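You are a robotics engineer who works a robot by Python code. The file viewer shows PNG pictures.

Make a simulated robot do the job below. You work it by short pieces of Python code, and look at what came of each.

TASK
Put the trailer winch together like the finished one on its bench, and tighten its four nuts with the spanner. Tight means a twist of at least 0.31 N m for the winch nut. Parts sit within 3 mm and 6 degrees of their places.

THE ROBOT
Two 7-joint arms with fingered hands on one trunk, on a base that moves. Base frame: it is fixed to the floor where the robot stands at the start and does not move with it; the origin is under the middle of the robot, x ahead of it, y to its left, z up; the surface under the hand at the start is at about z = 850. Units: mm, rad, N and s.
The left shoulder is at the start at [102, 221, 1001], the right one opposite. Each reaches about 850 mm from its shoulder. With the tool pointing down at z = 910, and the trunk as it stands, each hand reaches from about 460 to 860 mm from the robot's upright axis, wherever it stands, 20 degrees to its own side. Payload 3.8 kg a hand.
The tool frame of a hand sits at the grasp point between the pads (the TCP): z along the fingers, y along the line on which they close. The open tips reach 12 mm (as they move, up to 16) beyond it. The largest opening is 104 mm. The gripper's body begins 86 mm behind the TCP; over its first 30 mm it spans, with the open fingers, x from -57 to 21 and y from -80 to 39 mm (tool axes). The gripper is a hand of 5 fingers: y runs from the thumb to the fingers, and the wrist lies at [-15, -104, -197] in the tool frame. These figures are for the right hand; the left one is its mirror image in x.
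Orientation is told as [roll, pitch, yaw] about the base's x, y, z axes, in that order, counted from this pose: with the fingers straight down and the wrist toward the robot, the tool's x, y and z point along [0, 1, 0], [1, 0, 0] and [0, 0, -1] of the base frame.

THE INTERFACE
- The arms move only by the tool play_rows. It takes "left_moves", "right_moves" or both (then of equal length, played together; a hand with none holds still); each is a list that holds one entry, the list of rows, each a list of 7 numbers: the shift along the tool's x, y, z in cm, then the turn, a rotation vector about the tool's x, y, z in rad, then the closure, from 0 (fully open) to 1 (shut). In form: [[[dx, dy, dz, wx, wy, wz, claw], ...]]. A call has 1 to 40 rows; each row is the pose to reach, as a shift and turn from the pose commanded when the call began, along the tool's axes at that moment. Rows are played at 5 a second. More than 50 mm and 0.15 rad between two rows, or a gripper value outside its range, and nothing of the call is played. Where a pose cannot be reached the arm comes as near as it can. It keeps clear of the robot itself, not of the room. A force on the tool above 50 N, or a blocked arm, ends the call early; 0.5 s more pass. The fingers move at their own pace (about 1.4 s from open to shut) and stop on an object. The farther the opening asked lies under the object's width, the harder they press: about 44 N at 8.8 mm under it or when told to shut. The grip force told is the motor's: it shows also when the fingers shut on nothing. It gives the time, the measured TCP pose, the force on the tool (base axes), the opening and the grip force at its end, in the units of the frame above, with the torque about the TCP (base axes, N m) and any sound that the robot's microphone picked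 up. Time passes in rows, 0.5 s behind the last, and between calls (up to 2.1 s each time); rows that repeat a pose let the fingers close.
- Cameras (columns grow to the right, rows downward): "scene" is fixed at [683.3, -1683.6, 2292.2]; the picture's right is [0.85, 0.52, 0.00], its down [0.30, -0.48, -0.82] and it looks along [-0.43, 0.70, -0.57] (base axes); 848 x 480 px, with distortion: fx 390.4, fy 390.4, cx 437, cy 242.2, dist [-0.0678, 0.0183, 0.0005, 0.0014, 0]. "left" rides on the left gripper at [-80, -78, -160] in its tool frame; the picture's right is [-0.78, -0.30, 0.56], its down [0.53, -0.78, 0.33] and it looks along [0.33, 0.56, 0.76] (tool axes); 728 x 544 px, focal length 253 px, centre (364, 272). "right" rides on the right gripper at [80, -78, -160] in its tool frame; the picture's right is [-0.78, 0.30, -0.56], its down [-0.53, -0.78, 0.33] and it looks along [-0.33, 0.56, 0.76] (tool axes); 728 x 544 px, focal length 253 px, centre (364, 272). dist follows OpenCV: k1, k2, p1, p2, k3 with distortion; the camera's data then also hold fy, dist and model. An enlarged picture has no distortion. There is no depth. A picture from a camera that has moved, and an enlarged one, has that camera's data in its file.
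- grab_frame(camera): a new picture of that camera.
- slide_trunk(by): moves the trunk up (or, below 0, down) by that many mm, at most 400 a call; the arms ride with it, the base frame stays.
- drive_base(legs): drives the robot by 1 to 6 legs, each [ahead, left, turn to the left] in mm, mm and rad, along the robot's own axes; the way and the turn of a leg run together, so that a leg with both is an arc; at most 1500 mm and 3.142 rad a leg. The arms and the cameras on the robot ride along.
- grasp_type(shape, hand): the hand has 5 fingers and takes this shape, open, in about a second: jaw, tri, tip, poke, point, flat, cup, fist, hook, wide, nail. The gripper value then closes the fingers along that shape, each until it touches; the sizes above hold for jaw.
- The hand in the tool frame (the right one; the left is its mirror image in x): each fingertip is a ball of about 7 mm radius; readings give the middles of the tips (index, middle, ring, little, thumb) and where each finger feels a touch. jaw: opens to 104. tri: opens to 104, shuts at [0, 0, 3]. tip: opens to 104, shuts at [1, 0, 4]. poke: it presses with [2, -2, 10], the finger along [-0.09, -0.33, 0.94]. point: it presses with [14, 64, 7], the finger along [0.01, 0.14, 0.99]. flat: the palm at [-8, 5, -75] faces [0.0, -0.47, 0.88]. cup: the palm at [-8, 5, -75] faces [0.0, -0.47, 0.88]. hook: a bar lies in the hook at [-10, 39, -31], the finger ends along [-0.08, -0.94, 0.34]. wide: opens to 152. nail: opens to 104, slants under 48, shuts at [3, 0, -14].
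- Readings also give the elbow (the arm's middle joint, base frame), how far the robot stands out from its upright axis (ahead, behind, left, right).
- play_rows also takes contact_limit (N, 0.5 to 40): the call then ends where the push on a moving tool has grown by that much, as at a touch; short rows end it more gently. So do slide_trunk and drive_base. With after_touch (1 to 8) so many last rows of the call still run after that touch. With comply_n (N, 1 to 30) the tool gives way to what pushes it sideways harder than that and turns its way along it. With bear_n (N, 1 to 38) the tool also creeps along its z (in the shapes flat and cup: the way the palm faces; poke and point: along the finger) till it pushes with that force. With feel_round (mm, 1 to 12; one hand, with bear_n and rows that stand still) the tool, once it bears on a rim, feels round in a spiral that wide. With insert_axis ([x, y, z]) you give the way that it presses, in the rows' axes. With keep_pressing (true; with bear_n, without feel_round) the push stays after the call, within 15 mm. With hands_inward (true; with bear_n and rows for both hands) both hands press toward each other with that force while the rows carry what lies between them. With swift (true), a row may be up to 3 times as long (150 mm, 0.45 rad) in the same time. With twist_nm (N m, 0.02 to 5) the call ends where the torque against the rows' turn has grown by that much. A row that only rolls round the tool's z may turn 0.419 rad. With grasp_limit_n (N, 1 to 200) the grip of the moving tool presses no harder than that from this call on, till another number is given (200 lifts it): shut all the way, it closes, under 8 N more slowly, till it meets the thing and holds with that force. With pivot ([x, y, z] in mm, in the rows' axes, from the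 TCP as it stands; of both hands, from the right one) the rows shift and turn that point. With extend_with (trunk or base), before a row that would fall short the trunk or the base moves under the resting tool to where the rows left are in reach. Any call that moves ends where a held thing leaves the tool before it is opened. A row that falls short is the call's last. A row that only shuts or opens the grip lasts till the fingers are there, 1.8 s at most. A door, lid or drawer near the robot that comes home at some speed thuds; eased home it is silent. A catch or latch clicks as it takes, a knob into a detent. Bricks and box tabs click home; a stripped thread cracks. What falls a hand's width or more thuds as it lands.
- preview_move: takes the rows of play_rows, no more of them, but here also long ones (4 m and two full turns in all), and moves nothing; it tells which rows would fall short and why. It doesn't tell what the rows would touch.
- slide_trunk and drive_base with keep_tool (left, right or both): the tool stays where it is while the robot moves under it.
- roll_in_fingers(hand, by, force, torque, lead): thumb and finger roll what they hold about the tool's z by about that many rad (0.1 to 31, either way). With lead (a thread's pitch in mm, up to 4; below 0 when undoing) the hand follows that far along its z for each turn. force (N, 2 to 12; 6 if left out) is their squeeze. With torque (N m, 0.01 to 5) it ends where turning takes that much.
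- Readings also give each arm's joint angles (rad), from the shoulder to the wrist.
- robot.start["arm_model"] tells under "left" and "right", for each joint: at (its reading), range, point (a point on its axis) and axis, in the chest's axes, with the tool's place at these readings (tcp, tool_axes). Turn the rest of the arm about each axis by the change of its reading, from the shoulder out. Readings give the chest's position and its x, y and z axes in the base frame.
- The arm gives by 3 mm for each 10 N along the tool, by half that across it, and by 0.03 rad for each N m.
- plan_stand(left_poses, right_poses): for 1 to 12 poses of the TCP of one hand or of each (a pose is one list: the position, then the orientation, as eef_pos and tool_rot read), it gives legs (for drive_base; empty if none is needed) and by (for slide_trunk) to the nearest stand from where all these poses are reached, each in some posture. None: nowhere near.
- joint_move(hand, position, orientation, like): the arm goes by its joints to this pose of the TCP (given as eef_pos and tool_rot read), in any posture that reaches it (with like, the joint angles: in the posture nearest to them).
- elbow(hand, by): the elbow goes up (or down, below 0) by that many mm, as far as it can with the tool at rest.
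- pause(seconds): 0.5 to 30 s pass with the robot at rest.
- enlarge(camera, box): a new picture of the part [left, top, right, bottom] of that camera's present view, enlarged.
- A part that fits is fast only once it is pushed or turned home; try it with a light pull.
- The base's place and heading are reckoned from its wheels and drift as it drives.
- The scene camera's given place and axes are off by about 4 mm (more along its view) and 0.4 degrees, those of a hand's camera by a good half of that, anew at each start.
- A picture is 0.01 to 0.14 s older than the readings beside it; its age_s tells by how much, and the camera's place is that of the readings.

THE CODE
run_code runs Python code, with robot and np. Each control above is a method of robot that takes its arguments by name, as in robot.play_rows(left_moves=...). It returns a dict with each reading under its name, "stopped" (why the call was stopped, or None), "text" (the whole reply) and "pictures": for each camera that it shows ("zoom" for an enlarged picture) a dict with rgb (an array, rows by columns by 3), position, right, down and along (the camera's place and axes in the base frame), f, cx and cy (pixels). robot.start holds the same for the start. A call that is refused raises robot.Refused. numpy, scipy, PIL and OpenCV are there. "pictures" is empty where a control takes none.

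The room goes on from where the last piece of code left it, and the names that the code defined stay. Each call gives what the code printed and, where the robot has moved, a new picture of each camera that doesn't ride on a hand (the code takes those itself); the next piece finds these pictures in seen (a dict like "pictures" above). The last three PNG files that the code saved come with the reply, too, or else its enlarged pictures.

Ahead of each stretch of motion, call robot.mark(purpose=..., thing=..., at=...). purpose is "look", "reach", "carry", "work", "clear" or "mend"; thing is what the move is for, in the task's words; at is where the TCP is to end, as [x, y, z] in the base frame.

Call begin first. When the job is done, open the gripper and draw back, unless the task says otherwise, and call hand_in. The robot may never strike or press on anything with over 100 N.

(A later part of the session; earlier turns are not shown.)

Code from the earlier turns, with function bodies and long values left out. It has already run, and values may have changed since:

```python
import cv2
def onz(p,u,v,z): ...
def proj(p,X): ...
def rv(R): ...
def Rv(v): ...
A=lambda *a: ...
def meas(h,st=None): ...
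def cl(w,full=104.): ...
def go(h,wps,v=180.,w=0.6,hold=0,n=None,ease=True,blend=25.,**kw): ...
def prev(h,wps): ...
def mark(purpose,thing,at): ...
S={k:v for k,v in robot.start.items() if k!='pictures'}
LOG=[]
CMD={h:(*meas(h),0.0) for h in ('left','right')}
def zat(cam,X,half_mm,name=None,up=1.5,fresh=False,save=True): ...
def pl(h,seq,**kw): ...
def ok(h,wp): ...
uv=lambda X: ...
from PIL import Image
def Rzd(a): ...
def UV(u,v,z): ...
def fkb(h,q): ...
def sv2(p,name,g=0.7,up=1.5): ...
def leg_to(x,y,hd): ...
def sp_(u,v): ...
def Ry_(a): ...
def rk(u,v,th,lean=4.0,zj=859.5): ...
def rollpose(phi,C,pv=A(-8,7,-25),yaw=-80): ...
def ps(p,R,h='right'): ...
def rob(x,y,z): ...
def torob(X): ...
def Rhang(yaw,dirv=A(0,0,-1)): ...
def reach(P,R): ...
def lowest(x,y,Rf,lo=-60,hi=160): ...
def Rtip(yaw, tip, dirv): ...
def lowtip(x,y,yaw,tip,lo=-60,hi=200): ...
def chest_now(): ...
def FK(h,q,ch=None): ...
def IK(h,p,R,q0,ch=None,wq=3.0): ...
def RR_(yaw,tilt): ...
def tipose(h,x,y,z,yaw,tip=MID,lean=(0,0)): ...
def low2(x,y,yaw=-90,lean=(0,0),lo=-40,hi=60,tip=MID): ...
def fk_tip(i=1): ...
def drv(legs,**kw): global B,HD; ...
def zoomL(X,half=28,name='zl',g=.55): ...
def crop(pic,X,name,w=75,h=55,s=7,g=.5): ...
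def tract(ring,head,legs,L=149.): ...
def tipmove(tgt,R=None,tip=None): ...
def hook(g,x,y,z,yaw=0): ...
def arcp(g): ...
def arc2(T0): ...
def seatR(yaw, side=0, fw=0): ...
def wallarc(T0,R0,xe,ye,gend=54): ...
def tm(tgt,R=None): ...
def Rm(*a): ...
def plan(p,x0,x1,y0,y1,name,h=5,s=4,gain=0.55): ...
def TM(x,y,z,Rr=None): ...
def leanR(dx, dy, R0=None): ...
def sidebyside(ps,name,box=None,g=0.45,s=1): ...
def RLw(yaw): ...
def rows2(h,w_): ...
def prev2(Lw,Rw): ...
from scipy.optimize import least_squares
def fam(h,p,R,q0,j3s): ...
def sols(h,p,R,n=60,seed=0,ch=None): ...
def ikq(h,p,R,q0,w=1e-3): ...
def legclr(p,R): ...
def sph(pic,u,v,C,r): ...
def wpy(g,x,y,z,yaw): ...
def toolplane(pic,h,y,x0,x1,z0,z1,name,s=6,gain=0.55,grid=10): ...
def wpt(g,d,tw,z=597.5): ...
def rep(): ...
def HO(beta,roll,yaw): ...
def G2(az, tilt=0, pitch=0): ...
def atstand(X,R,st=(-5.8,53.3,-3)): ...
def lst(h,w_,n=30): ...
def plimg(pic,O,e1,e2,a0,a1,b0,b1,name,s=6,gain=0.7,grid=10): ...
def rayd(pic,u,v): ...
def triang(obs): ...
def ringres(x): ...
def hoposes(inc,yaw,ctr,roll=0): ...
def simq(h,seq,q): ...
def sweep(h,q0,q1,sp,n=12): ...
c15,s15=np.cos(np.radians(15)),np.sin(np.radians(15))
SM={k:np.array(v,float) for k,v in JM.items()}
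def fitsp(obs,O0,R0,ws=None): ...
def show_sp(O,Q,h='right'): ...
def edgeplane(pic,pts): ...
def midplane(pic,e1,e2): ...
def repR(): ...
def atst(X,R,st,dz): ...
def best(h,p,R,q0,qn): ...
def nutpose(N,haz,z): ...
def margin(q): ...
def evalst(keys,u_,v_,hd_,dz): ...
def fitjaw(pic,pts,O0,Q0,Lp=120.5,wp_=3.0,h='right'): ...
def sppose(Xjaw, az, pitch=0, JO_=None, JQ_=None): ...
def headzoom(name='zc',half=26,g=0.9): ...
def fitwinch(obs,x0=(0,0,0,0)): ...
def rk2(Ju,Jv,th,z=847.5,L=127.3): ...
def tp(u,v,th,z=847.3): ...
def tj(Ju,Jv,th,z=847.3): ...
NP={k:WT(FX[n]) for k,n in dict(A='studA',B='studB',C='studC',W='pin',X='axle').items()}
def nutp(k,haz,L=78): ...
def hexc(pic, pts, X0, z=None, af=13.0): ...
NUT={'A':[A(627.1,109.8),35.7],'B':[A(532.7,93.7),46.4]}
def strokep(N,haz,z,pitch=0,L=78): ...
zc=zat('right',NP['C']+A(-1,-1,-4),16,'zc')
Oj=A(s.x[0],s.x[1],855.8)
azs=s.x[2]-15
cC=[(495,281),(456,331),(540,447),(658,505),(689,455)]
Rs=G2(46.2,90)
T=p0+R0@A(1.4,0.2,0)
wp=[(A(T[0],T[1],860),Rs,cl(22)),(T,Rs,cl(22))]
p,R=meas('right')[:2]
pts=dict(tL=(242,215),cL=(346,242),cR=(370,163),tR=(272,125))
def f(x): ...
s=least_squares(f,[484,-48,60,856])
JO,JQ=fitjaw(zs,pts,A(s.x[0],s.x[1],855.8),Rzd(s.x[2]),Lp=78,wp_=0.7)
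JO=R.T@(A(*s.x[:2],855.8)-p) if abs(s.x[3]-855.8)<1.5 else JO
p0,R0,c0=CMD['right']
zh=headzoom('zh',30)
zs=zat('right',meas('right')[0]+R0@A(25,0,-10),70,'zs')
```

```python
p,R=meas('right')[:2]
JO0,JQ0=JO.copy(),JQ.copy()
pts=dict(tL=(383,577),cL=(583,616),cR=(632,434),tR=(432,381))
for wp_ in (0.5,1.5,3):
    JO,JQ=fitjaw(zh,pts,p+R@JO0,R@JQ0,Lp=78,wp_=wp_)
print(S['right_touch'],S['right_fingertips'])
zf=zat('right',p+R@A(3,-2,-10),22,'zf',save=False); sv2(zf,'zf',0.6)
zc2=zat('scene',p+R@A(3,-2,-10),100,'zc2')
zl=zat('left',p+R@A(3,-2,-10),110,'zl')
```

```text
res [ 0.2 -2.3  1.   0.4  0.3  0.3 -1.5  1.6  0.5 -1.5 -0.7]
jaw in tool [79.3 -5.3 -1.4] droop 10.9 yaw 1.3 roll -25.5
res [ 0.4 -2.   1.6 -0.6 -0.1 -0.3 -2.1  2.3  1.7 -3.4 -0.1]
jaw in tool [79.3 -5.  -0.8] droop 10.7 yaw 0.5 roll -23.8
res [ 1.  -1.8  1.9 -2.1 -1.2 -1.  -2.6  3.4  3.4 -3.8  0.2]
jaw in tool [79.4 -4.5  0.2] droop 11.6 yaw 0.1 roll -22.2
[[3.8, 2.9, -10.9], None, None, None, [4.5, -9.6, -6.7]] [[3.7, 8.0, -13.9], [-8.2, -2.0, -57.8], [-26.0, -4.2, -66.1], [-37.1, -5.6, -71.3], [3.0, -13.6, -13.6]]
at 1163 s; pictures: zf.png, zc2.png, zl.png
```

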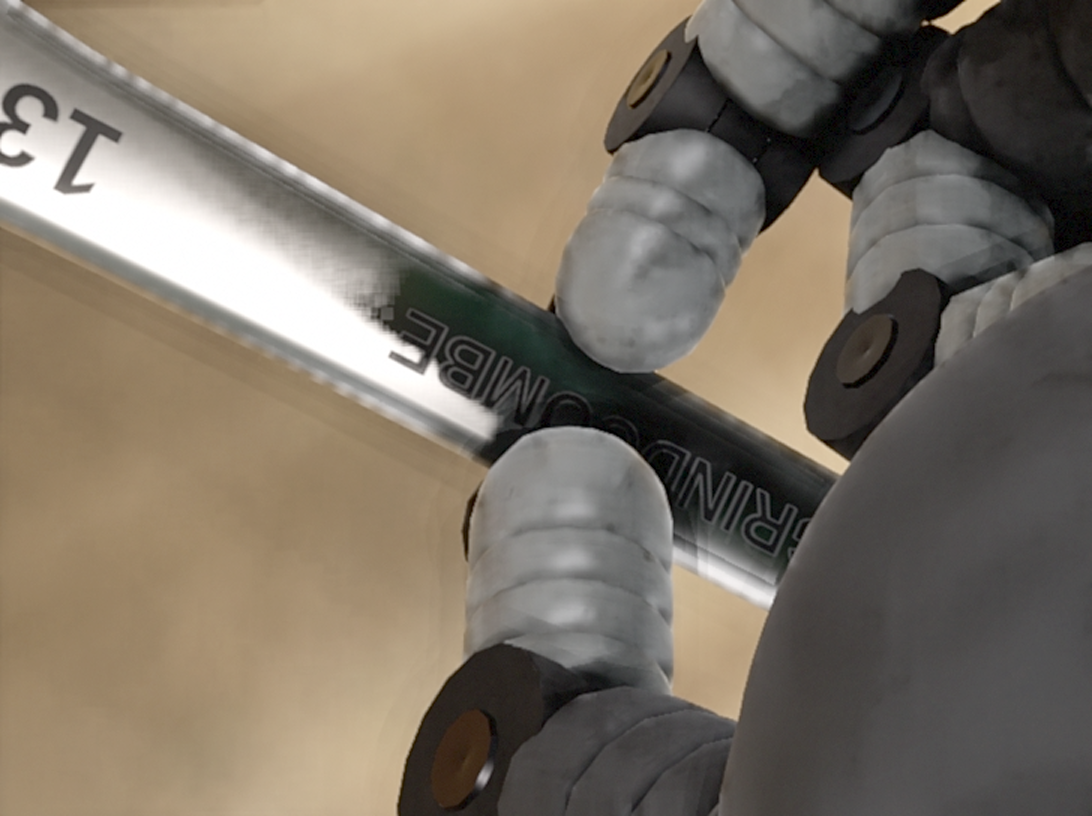

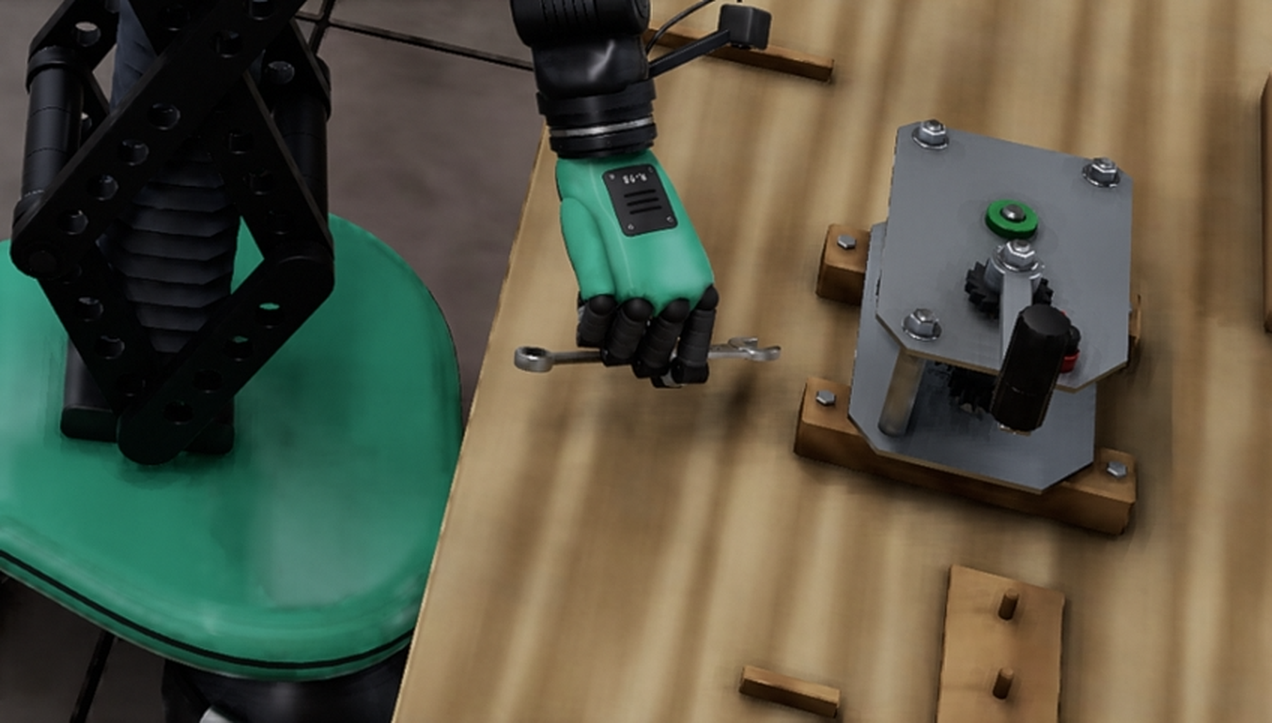

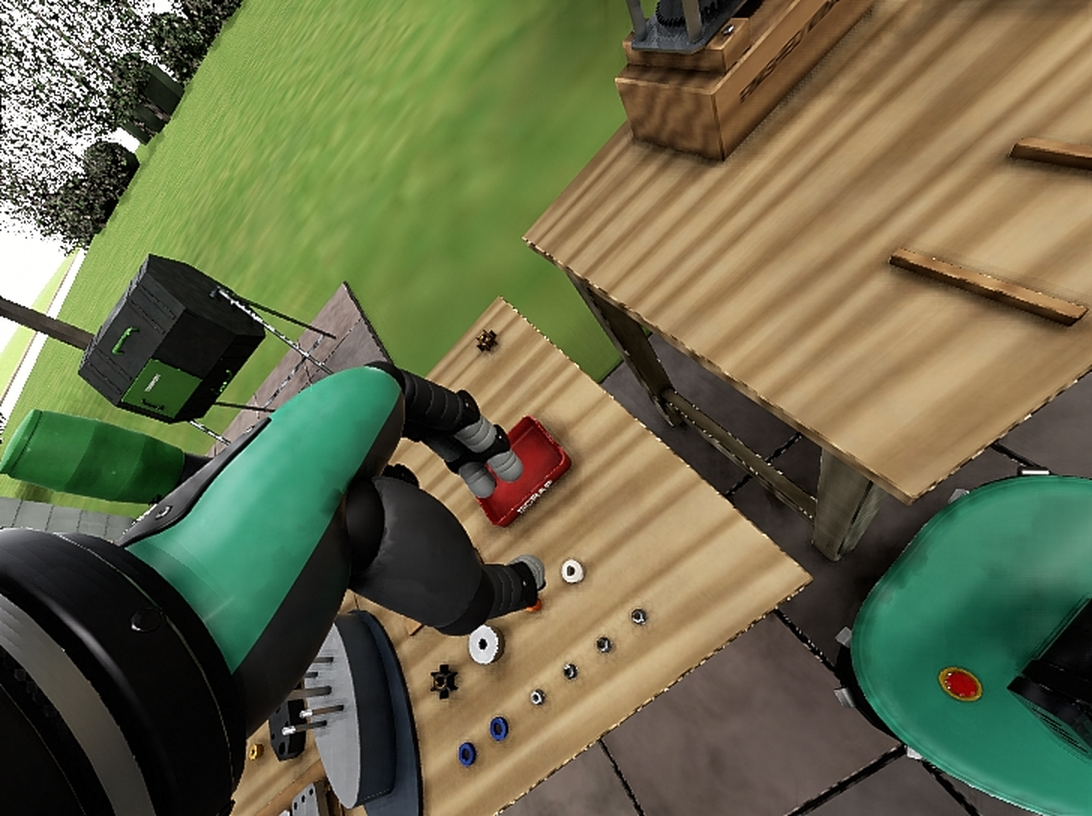

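```python
def crop(pic,box,name,s=4,g=0.7):
    # box in 1.5x px; grid labels in 1.5x px
    im=np.asarray(pic['rgb']).astype(np.uint8); im=(255*(im/255.)**g).astype(np.uint8)
    im=cv2.resize(im,None,fx=1.5,fy=1.5,interpolation=cv2.INTER_CUBIC)[box[1]:box[3],box[0]:box[2]]
    im=np.ascontiguousarray(cv2.resize(im,None,fx=s,fy=s,interpolation=cv2.INTER_CUBIC))
    for x in range((box[0]//50+1)*50,box[2],50):
        cv2.putText(im,str(x),(int((x-box[0])*s)-12,12),0,0.45,(255,0,0),1)
        for y in range((box[1]//50+1)*50,box[3],50): cv2.drawMarker(im,(int((x-box[0])*s),int((y-box[1])*s)),(0,255,255),cv2.MARKER_CROSS,7,1)
    for y in range((box[1]//50+1)*50,box[3],50): cv2.putText(im,str(y),(2,int((y-box[1])*s)+4),0,0.45,(255,0,0),1)
    Image.fromarray(im).save(name+'.png')
crop(zh,(350,300,800,740),'c1',s=2.4,g=0.9)
zc3=zat('scene',p+R@A(3,-2,-10),60,'zc3',save=False); crop(zc3,(100,200,1272,500),'c2',s=1.2,g=0.8)
```

```text
at 1163 s; pictures: c1.png, c2.png
```

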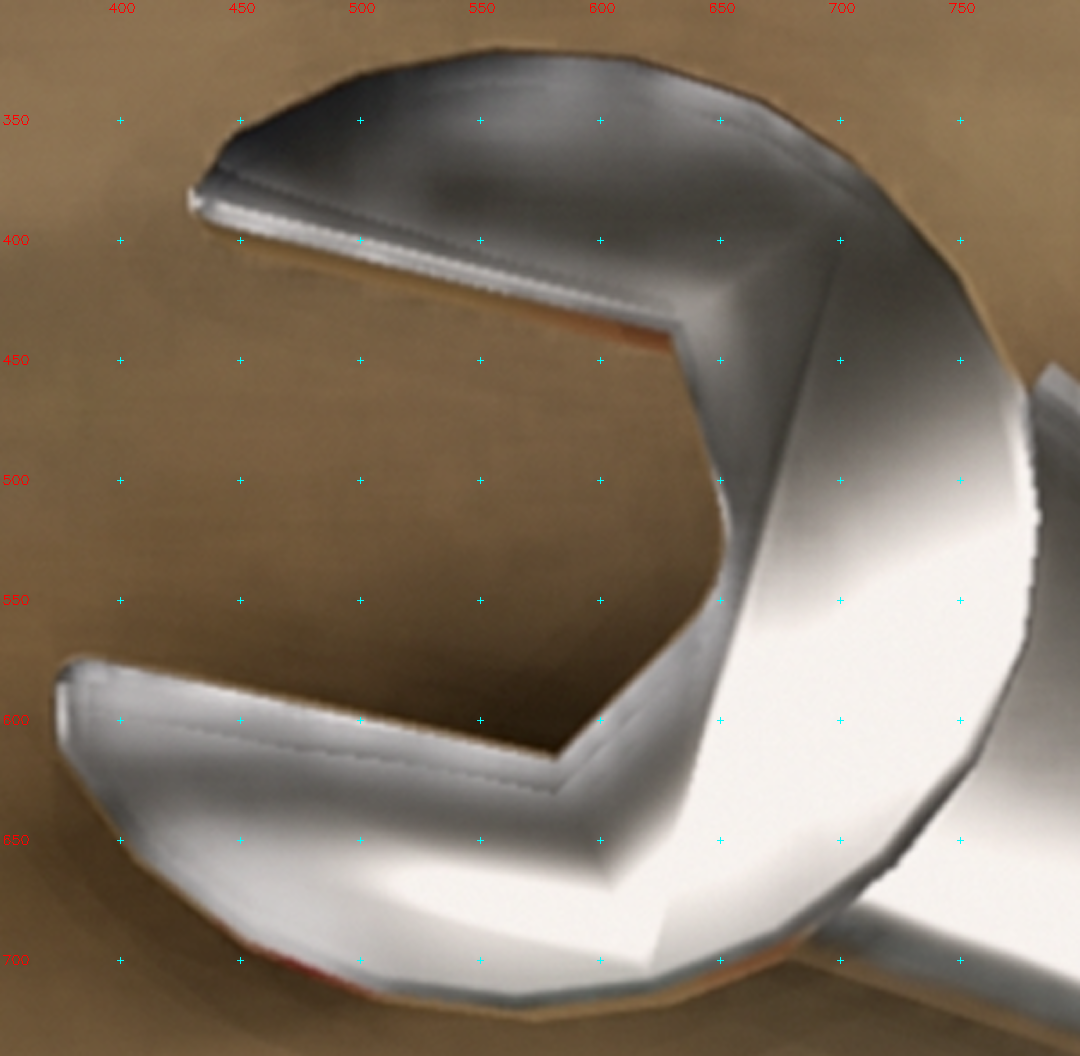

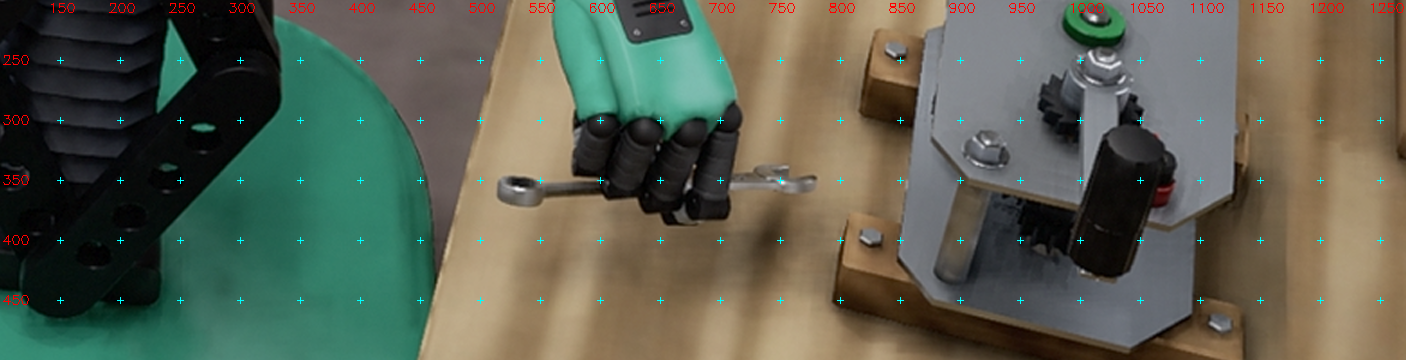

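```python
SM['cRb']=SM['cR']+A(0,0,-4.4); SM['tRb']=SM['tR']+A(0,0,-4.4); SM['cLb']=SM['cL']+A(0,0,-4.4); SM['tLb']=SM['tL']+A(0,0,-4.4)
def fitsp(pic,pts,spic=None,spts=None,L=78,wt=2.0,ws=1.0,touch=None,q0=None):
    p_,R_=meas('right')[:2]; t=touch or S['right_touch']; pin=0.5*(A(*t[0])+A(*t[4]))+A(1.3,0,0)
    O0,Q0=(JO,JQ) if q0 is None else q0
    def f(x):
        Q=Rv(x[3:6])@Q0; O=O0+x[:3]; W=lambda k:p_+R_@(O+Q@SM[k])
        e=[(proj(pic,W(k)).ravel()*1.5-A(u,v))/2 for k,(u,v) in pts.items()]
        if spic is not None: e+=[ws*(proj(spic,W(k)).ravel()*1.5-A(u,v)+x[6:8]) for k,(u,v) in spts.items()]
        e.append(1e-3*x[6:8])
        m_=Rzd(15)@(Q.T@(pin-O))-A(-L,0,-2.75)
        return np.r_[np.concatenate(e),wt*m_*A(0.4,1,1)]
    s=least_squares(f,np.zeros(8)); O=O0+s.x[:3]; Q=Rv(s.x[3:6])@Q0; a=Q@A(c15,-s15,0); b=Q@A(s15,c15,0)
    print('res',s.fun.round(1),'off',s.x[6:8].round(1)); print('jaw in tool',O.round(1),'droop %.1f yaw %.1f roll %.1f'%(np.degrees(np.arcsin(a[2])),np.degrees(np.arctan2(a[1],a[0])),-np.degrees(np.arcsin(b[2]))))
    Qw=R_@Q; print('world jaw',(p_+R_@O).round(1),'jaw az %.1f  jaw pitch(down) %.1f  jaw roll(left up) %.1f'%(np.degrees(np.arctan2(Qw[1,0],Qw[0,0])),-np.degrees(np.arcsin(Qw[2,0])),np.degrees(np.arcsin(Qw[2,1]))))
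    return O,Q
pts=dict(tL=(382,574),cL=(582,616),cR=(633,436),tR=(431,387),cRb=(631,447),tRb=(433,400))
sp=dict(ringT=(533,351),tL=(757,339),tR=(780,348))
a=fitsp(zh,pts); b=fitsp(zh,pts,zc3,sp)
print('scene offset at C',A(921,312)-proj(zc3,A(570.3,-79.3,973)).ravel()*1.5)
```

```text
res [-0.6 -0.3  1.  -0.5 -1.   0.4 -1.5 -0.2  0.9  0.7  1.  -0.1  0.   0.   2.9 -0.   0.3] off [0. 0.]
jaw in tool [79.3 -4.7  0.2] droop 8.9 yaw -0.4 roll -17.7
world jaw [482.1 -44.3 884. ] jaw az 61.3  jaw pitch(down) 13.0  jaw roll(left up) -15.0
res [-0.5 -1.  -0.7 -0.9 -2.1  0.8 -0.8  0.2  1.2  0.7  2.9 -0.1  2.4  1.2  0.7 -0.1 -3.1 -1.1  0.  -0.   2.6 -1.2 -0.5] off [16.7 -4.9]
jaw in tool [79.4 -3.9  2.1] droop 10.3 yaw 0.8 roll -19.6
world jaw [482.7 -44.8 882.2] jaw az 60.0  jaw pitch(down) 14.9  jaw roll(left up) -16.3
scene offset at C [ 12.017 -11.108]
at 1163 s; pictures: none, as the robot has not moved
```

```python
JO=0.5*(a[0]+b[0]); JQ=Rv(0.5*rv(b[1]@a[1].T))@a[1]
def jp(N,jaz,zc,back=0,pitch=3,side=0,roll=0):
    # tool pose: jaw's mid-thickness centre on N (xy), at height zc, opening toward az jaz, drawn back by 'back'
    Q=Rzd(jaz)@Rv(A(0,np.radians(pitch),0))@Rv(A(np.radians(roll),0,0)); R_=Q@JQ.T
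    X=A(N[0],N[1],zc)+Rzd(jaz)@A(-back,side,0)+Q@A(0,0,2.75)
    return (X-R_@JO,R_,1.0)
HP=np.array([[x,y,z] for x in (-58,-30,0,24) for y,z in ((42,-30),(42,-55),(42,-80),(39,-116),(25,-18),(10,-7),(-20,-7),(-50,-25),(-55,-60))],float)
def clear(w_):
    P=HP@w_[1].T+w_[0]; g=UV(595,-260,0)[:2]
    d=[np.hypot(*(q[:2]-g))-14 for q in P if q[2]<1065]
    return round(min(d),1)
print('grip top',uv(onz(zc3,(1043-12)/1.5,(322+11)/1.5,1060)))
p0,R0,c0=CMD['right']
for jaz in (83.2,53.2,23.2,-6.8,-36.8):
    w_=jp(NUT['C'][0],jaz,966.8)
    print(jaz,w_[0].round(1),clear(w_),clear(jp(NUT['C'][0],jaz,966.8,24)),prev('right',[(A(p0[0],p0[1],980),R0,1),w_]).split('\n')[0][:150])
for k,z in (('W',998.8),('B',966.8),('A',966.8)):
    for jaz in (100,70,40,10,-20):
        w_=jp(NP[k],jaz,z,pitch=10 if k=='A' else 3)
        print(k,jaz,w_[0].round(1),clear(w_),prev('right',[(A(p0[0],p0[1],1020),R0,1),w_]).split('\n')[0][:150])
```

```text
grip top [ 596.439 -267.436]
83.2 [ 541.  -152.4  960.6] 11.7 30.2 every row is in reach
53.2 [ 508.1 -128.2  960.6] 60.0 79.3 every row is in reach
23.2 [491.8 -90.7 960.6] 99.6 120.8 every row is in reach
-6.8 [496.4 -50.2 960.6] 128.6 151.2 every row is in reach
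-36.8 [520.6 -17.3 960.6] 138.0 160.8 every row is in reach
W 100 [ 598.2 -110.5  992.6] -2.9 every row is in reach
W 70 [559.7 -96.8 992.6] 12.6 every row is in reach
W 40 [533.3 -65.7 992.6] 52.6 every row is in reach
W 10 [525.9 -25.5 992.6] 100.6 every row is in reach
W -20 [539.7  13.  992.6] 139.8 every row is in reach
B 100 [527.6  15.6 960.6] 85.1 every row is in reach
B 70 [489.2  29.4 960.6] 136.9 every row is in reach
B 40 [462.7  60.5 960.6] 183.8 every row is in reach
B 10 [455.4 100.6 960.6] 234.7 every row is in reach
B -20 [469.1 139.1 960.6] 282.3 every row is in reach
A 100 [622.4  31.6 969.9] 109.7 every row is in reach
A 70 [583.9  45.4 969.9] 105.0 every row is in reach
A 40 [557.4  76.6 969.9] 164.0 every row is in reach
A 10 [550.  116.8 969.9] 200.5 every row is in reach
A -20 [563.7 155.4 969.9] 244.5 every row is in reach
at 1163 s; pictures: scene
```

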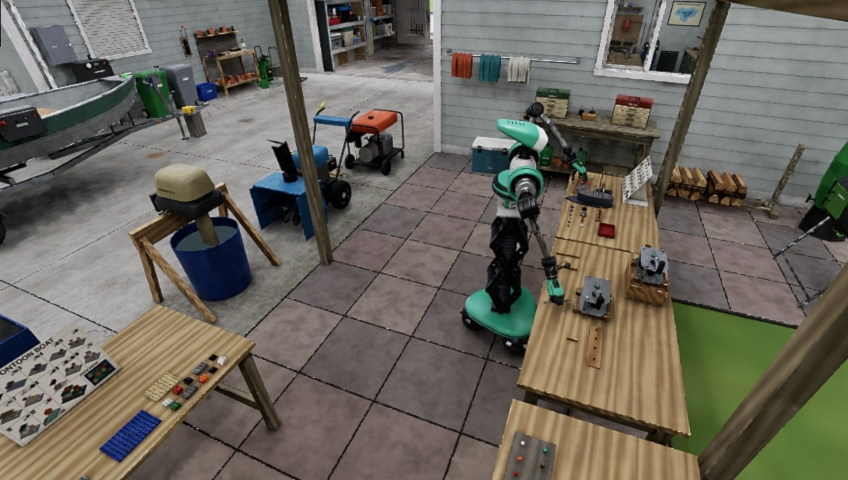

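```python
p0,R0,c0=CMD['right']
N,ja=NUT['C']
pre=jp(N,ja,969.5,back=25)
mid=jp(N,40,985,back=62)
wp=[(A(p0[0]-3,p0[1]+2,930),Rv(0.3*rv(mid[1]@R0.T))@R0,1.0),(A(p0[0]+8,p0[1]+4,972),mid[1],1.0),jp(N,ja,978,back=34),pre]
for w_ in wp: print(w_[0].round(1),uv(w_[0]+w_[1]@JO),(w_[0]+w_[1]@JO)[2].round(1))
mark('carry','spanner',pre[0])
if ok('right',wp):
    r=go('right',wp,v=70,w=0.4,blend=15); print(meas('right')[0]); repR()
def look(k,half=26,name='zh',g=0.9):
    p_,R_=meas('right')[:2]; X=0.5*(p_+R_@JO+A(*NUT[k][0],1000 if k=='W' else 968))
    z=zat('right',X,half,name,save=False); sv2(z,name,g=g)
    print({k_:tuple((proj(z,p_+R_@(JO+JQ@SM[k_])).ravel()*1.5).round().astype(int).tolist()) for k_ in ('tL','cL','cR','tR','cRb','tRb')})
    return z
zh=look('C',32)
```

```text
[ 426. -103.  930.] [ 468.688 -132.884] 933.0
[ 437. -101.  972.] [ 488.952 -154.44 ] 981.0
[ 460.6 -104.1  971.8] [ 514.464 -184.476] 980.7
[ 468.8 -100.6  963.3] [ 523.226 -182.42 ] 972.2
[ 468.4 -101.8  962.5]
None w 4.4 F 7.0 [[3.5, 10.1, -12.3], [2.4, -13.0, -14.7]] [[4.0, 6.4, -7.2], None, None, None, [-1.0, -8.1, -7.5]] False [-0.5, 0.5, -1.5] [0.0, -0.02, -0.02]
{'tL': (579, 484), 'cL': (781, 526), 'cR': (828, 348), 'tR': (627, 298), 'cRb': (831, 360), 'tRb': (634, 311)}
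at 1166 s; pictures: scene, zh.png
```

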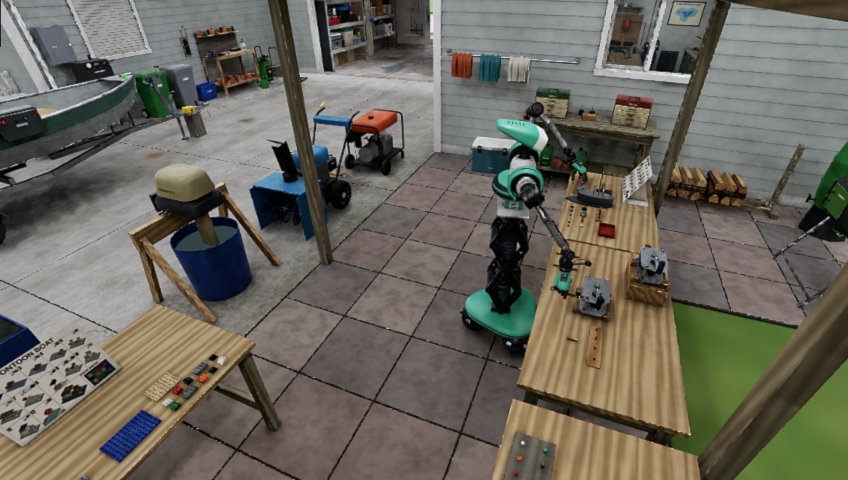

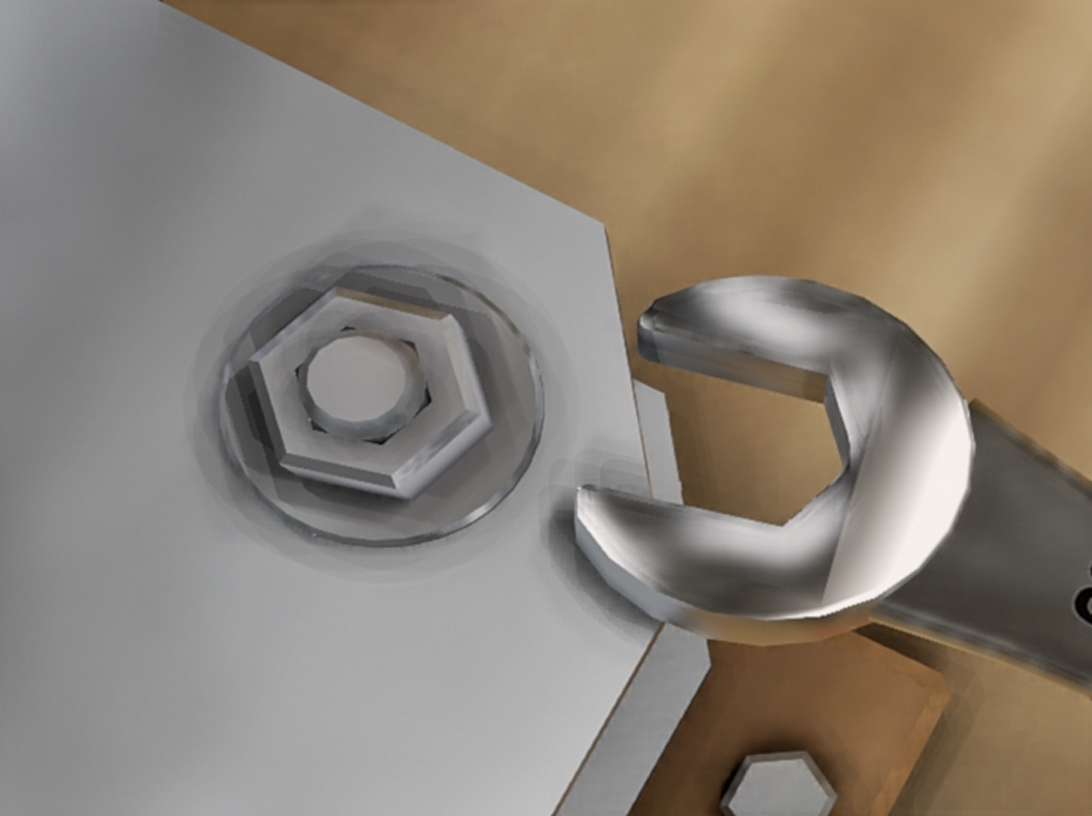

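```python
pts=dict(tL=(581,487),cL=(783,526),cR=(830,374),tR=(641,327),cRb=(825,403),tRb=(641,357))
p,R=meas('right')[:2]
zc3=zat('scene',p+R@A(3,-2,-10),60,'zc3',save=False); crop(zc3,(350,200,950,500),'c2',s=2,g=0.8)
a=fitsp(zh,pts,L=76.5)
cC=[(333,288),(453,314),(481,418),(400,487),(279,465),(248,360)]
print(hexc(zh,cC,A(569,-78,970)),hexc(zh,cC,A(569,-78,970),970), onz(zh,361/1.5,378/1.5,973))
crop(zh,(550,250,1000,680),'c1',s=2.4,g=0.9)
```

```text
res [ 3.8 -0.4 -0.1 -0.3 -1.4  0.1 -1.7  0.9  0.1 -1.  -0.7  0.1  0.   0.  -0.9 -2.4  0.1] off [0. 0.]
jaw in tool [78.6 -1.1  9.6] droop 14.6 yaw 0.7 roll -0.8
world jaw [546.7 -90.1 962.3] jaw az 23.8  jaw pitch(down) 3.1  jaw roll(left up) 19.1
(array([568.161, -76.836, 967.485]), np.float64(23.494268042097488), np.float64(3.3)) (array([567.577, -76.757, 970.   ]), np.float64(23.49435974811439), np.float64(4.3)) [567.612 -77.002 973.   ]
at 1166 s; pictures: c2.png, c1.png
```

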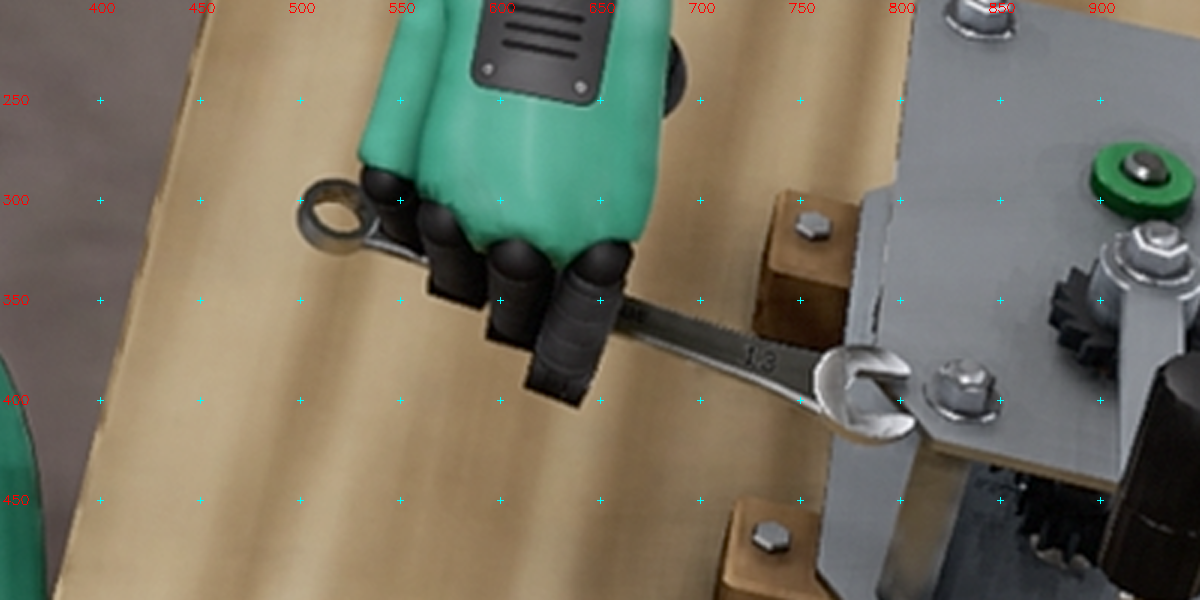

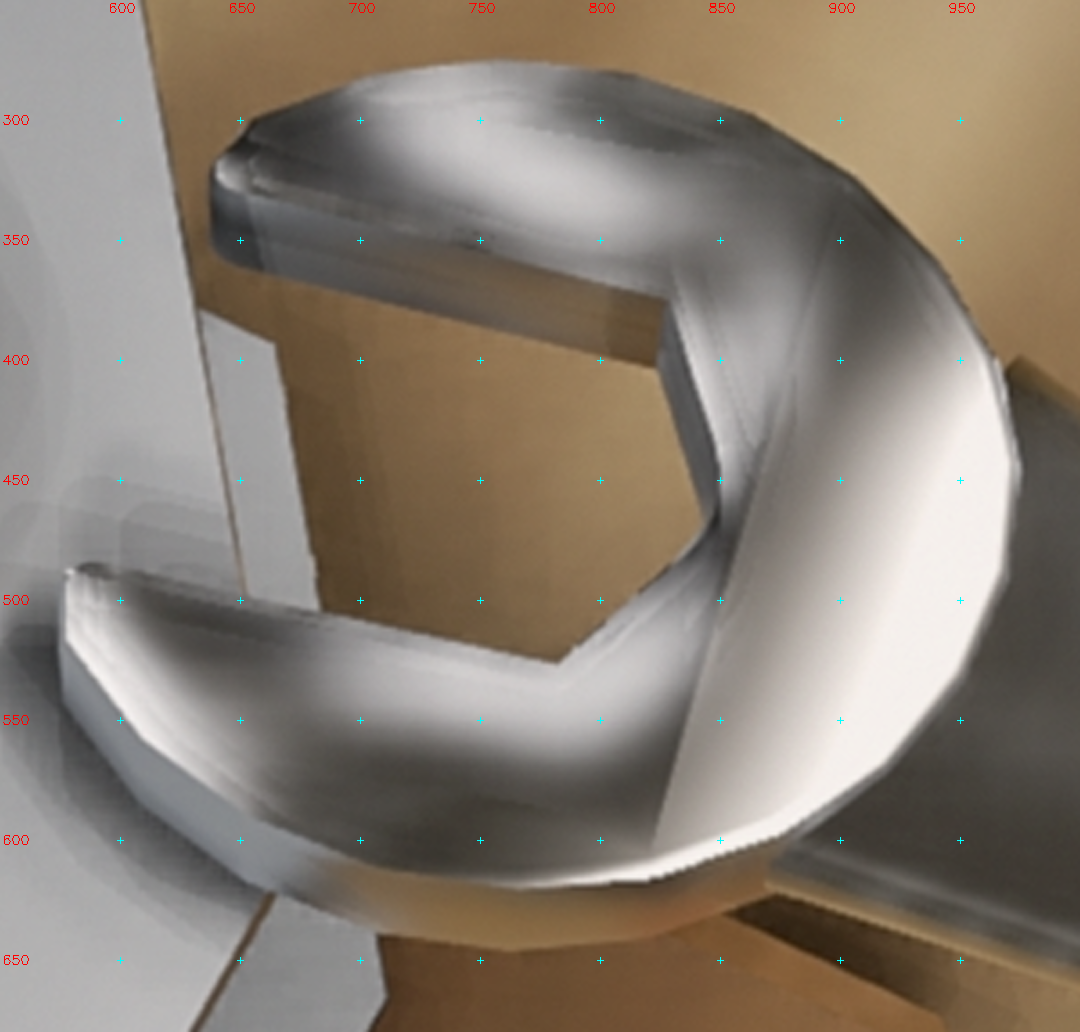

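```python
crop(zc3,(740,350,880,440),'c2',s=8,g=0.8)
crop(zc3,(470,270,610,360),'c3',s=8,g=0.8)
print('pred C',proj(zc3,A(567.8,-77,973)).ravel()*1.5)
for k in ('tL','tR','cL','cR','ringT'): print(k,(proj(zc3,p+R@(a[0]+a[1]@SM[k])).ravel()*1.5).round(1))
```

```text
pred C [815.448 390.053]
tL [784.1 395.8]
tR [786.7 417.6]
cL [759.3 392.8]
cR [761.1 414.1]
ringT [505.7 310.5]
at 1166 s; pictures: c2.png, c3.png
```

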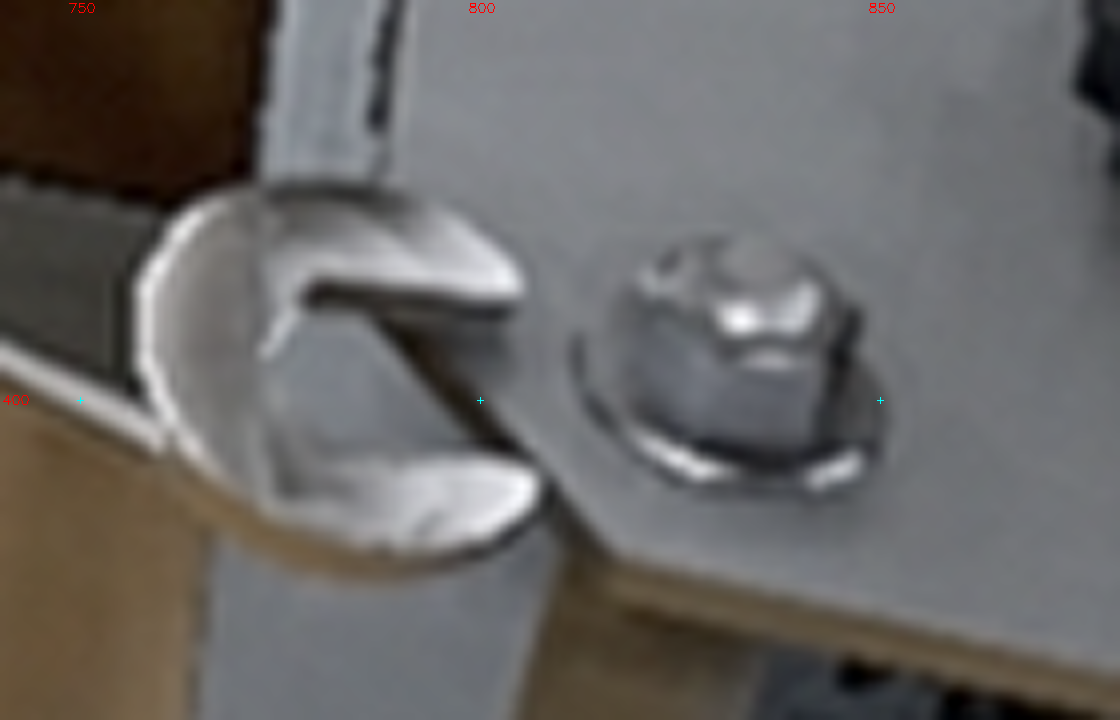

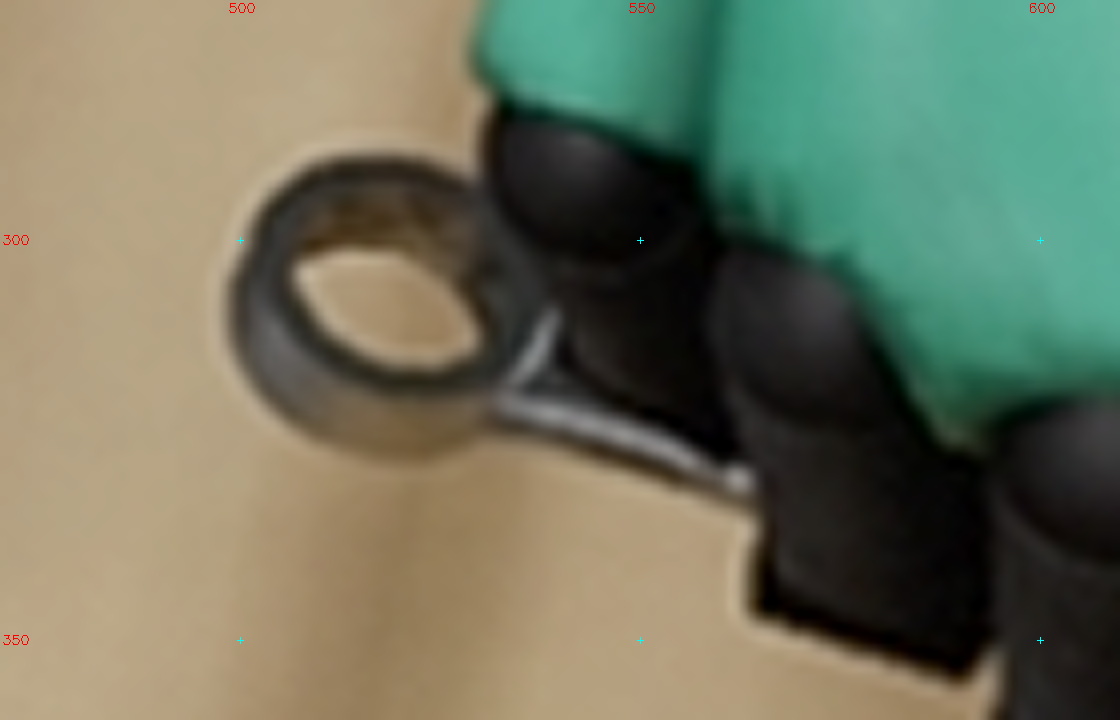

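```python
JO,JQ=a; JO=JO+A(0,0,-0.7)
NUT['C']=[A(567.7,-76.9),23.5]; N,ja=NUT['C']
p0,R0,c0=CMD['right']
dlt=p0-meas('right')[0]; print(dlt)
pre=jp(N,ja,970,back=21,pitch=5)
wp=[(p0+A(0,0,5),R0,1.0),pre]; print(pre[0],np.degrees(rv(pre[1]@G2(8.5,90).T)))
mark('carry','spanner',pre[0])
if ok('right',wp):
    r=go('right',wp,v=40,w=0.35,blend=4); print(meas('right')[0]); repR()
zh=look('C',30)
p,R=meas('right')[:2]; zc3=zat('scene',p+R@A(3,-2,-10),60,'zc3',save=False); crop(zc3,(350,200,950,500),'c2',s=2,g=0.8)
```

```text
[0.422 1.226 0.794]
[470.906 -98.937 968.214] [ 0.937 -9.693  0.727]
[471.4 -99.4 967.7]
None w 5.2 F 6.6 [[3.6, 7.9, -12.9], [2.9, -12.7, -14.4]] [[2.5, 4.4, -9.3], None, None, None, [1.2, -9.2, -6.7]] False [-0.2, 0.1, -1.1] [-0.01, -0.01, 0.02]
{'tL': (533, 447), 'cL': (726, 486), 'cR': (771, 334), 'tR': (582, 289), 'cRb': (769, 361), 'tRb': (584, 317)}
at 1168 s; pictures: scene, zh.png, c2.png
```

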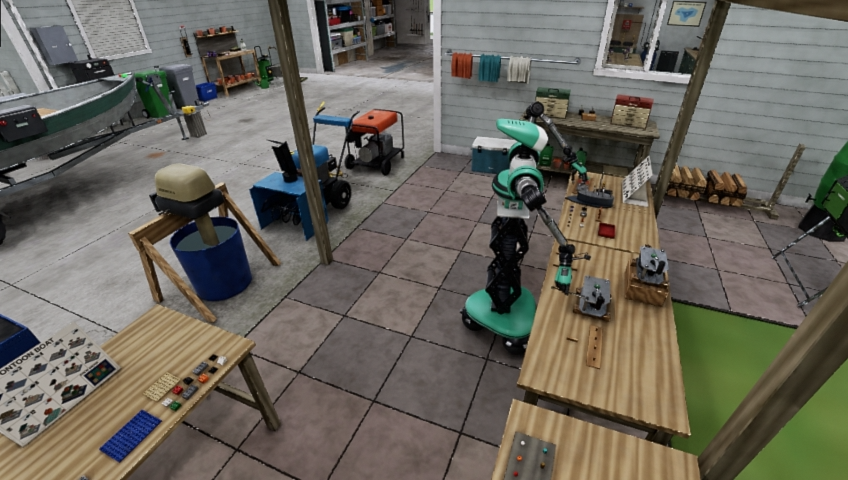

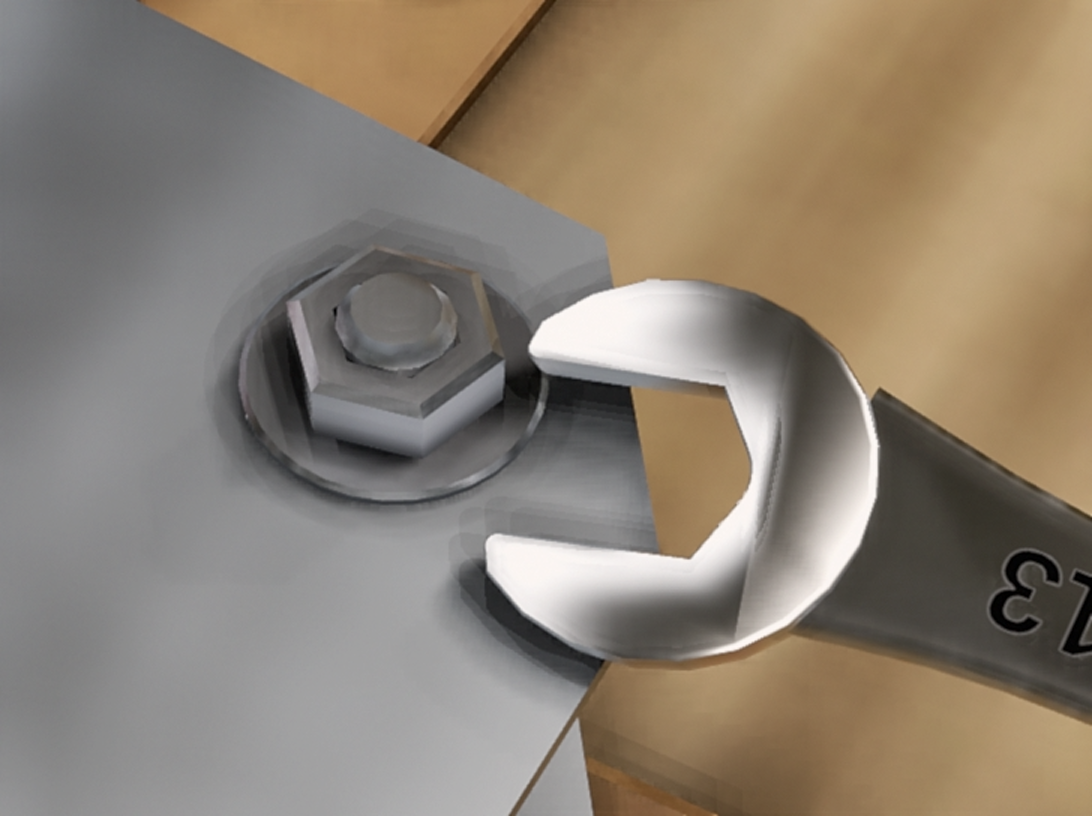

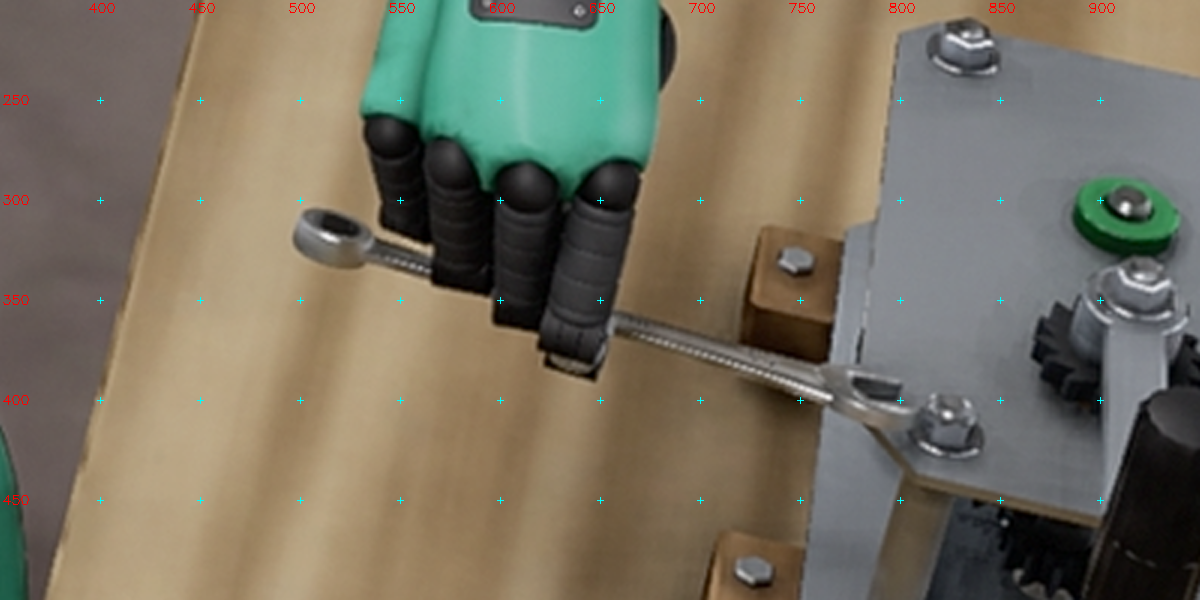

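```python
pts=dict(tL=(491,534),cL=(692,559),cR=(727,373),tR=(530,348),cRb=(723,389),tRb=(533,368))
a=fitsp(zh,pts,L=76.5)
cC=[(374,245),(480,269),(504,361),(421,418),(312,393),(287,303)]
print(hexc(zh,cC,A(569,-78,970)),hexc(zh,cC,A(569,-78,970),970), onz(zh,396/1.5,310/1.5,973))
crop(zc3,(740,360,880,450),'c2',s=8,g=0.8)
print('pred C',proj(zc3,A(567.8,-77,973)).ravel()*1.5)
for k in ('tL','tR','cL','cR','ringT'): print(k,(proj(zc3,p+R@(a[0]+a[1]@SM[k])).ravel()*1.5).round(1),(p+R@(a[0]+a[1]@SM[k])).round(1))
print(type(LOG),len(LOG)); print(str(LOG[-1])[:600])
zf=zat('right',p+R@A(3,-2,-10),22,'zf',save=False); sv2(zf,'zf',0.6)
```

```text
res [ 0.5 -0.8  0.7 -1.9 -1.1  3.1 -3.1  0.3  3.1  2.  -0.  -2.3  0.   0.  -0.5  0.8 -0.1] off [0. 0.]
jaw in tool [78.7 -8.   7. ] droop 13.3 yaw -4.0 roll -13.9
world jaw [547.9 -79.1 974. ] jaw az 27.4  jaw pitch(down) 7.5  jaw roll(left up) -14.1
(array([569.025, -77.97 , 969.143]), np.float64(23.123510440807554), np.float64(4.2)) (array([568.73 , -77.637, 970.   ]), np.float64(23.123517291597267), np.float64(3.9)) [568.894 -77.719 973.   ]
pred C [806.393 408.053]
tL [783.  392.8] [553.2 -68.7 971.1]
tR [791.5 404.7] [560.1 -80.3 974.4]
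cL [759.2 389.5] [541.2 -75.1 972.9]
cR [766.8 401. ] [547.7 -86.6 976.2]
ringT [501.3 325.6] [ 402.4 -112.   984.6]
<class 'list'> 332
{'stopped': None, 'text': "time: 1167.9\nleft_eef_pos: [261.1, 758.5, 1168.5]\nleft_tool_rot: [0.001, -0.004, -0.055]\nleft_wrist_force: [-0.2, -0.4, -0.7]\nleft_wrist_torque: [0.0, 0.03, -0.01]\nleft_gripper_width: 36.1\nleft_gripper_force: 0.0\nleft_shape: tri\nleft_fingertips: [[-8.3, 23.6, 2.9], [7.7, 24.5, 4.5], [24.9, -7.1, -55.0], [35.4, -7.8, -60.8], [-0.4, -26.0, 3.6]]\nleft_joint angles: [-0.072, 2.559, -0.187, 2.354, -0.707, 0.127, 2.983]\nleft_elbow: [-88.0, 764.0, 1589.2]\nright_eef_pos: [471.4, -99.4, 967.7]\nright_tool_rot: [0.17, -0.013, -1.413]\nright_wrist_force: [-0.2, 0.1,
at 1168 s; pictures: c2.png, zf.png
```

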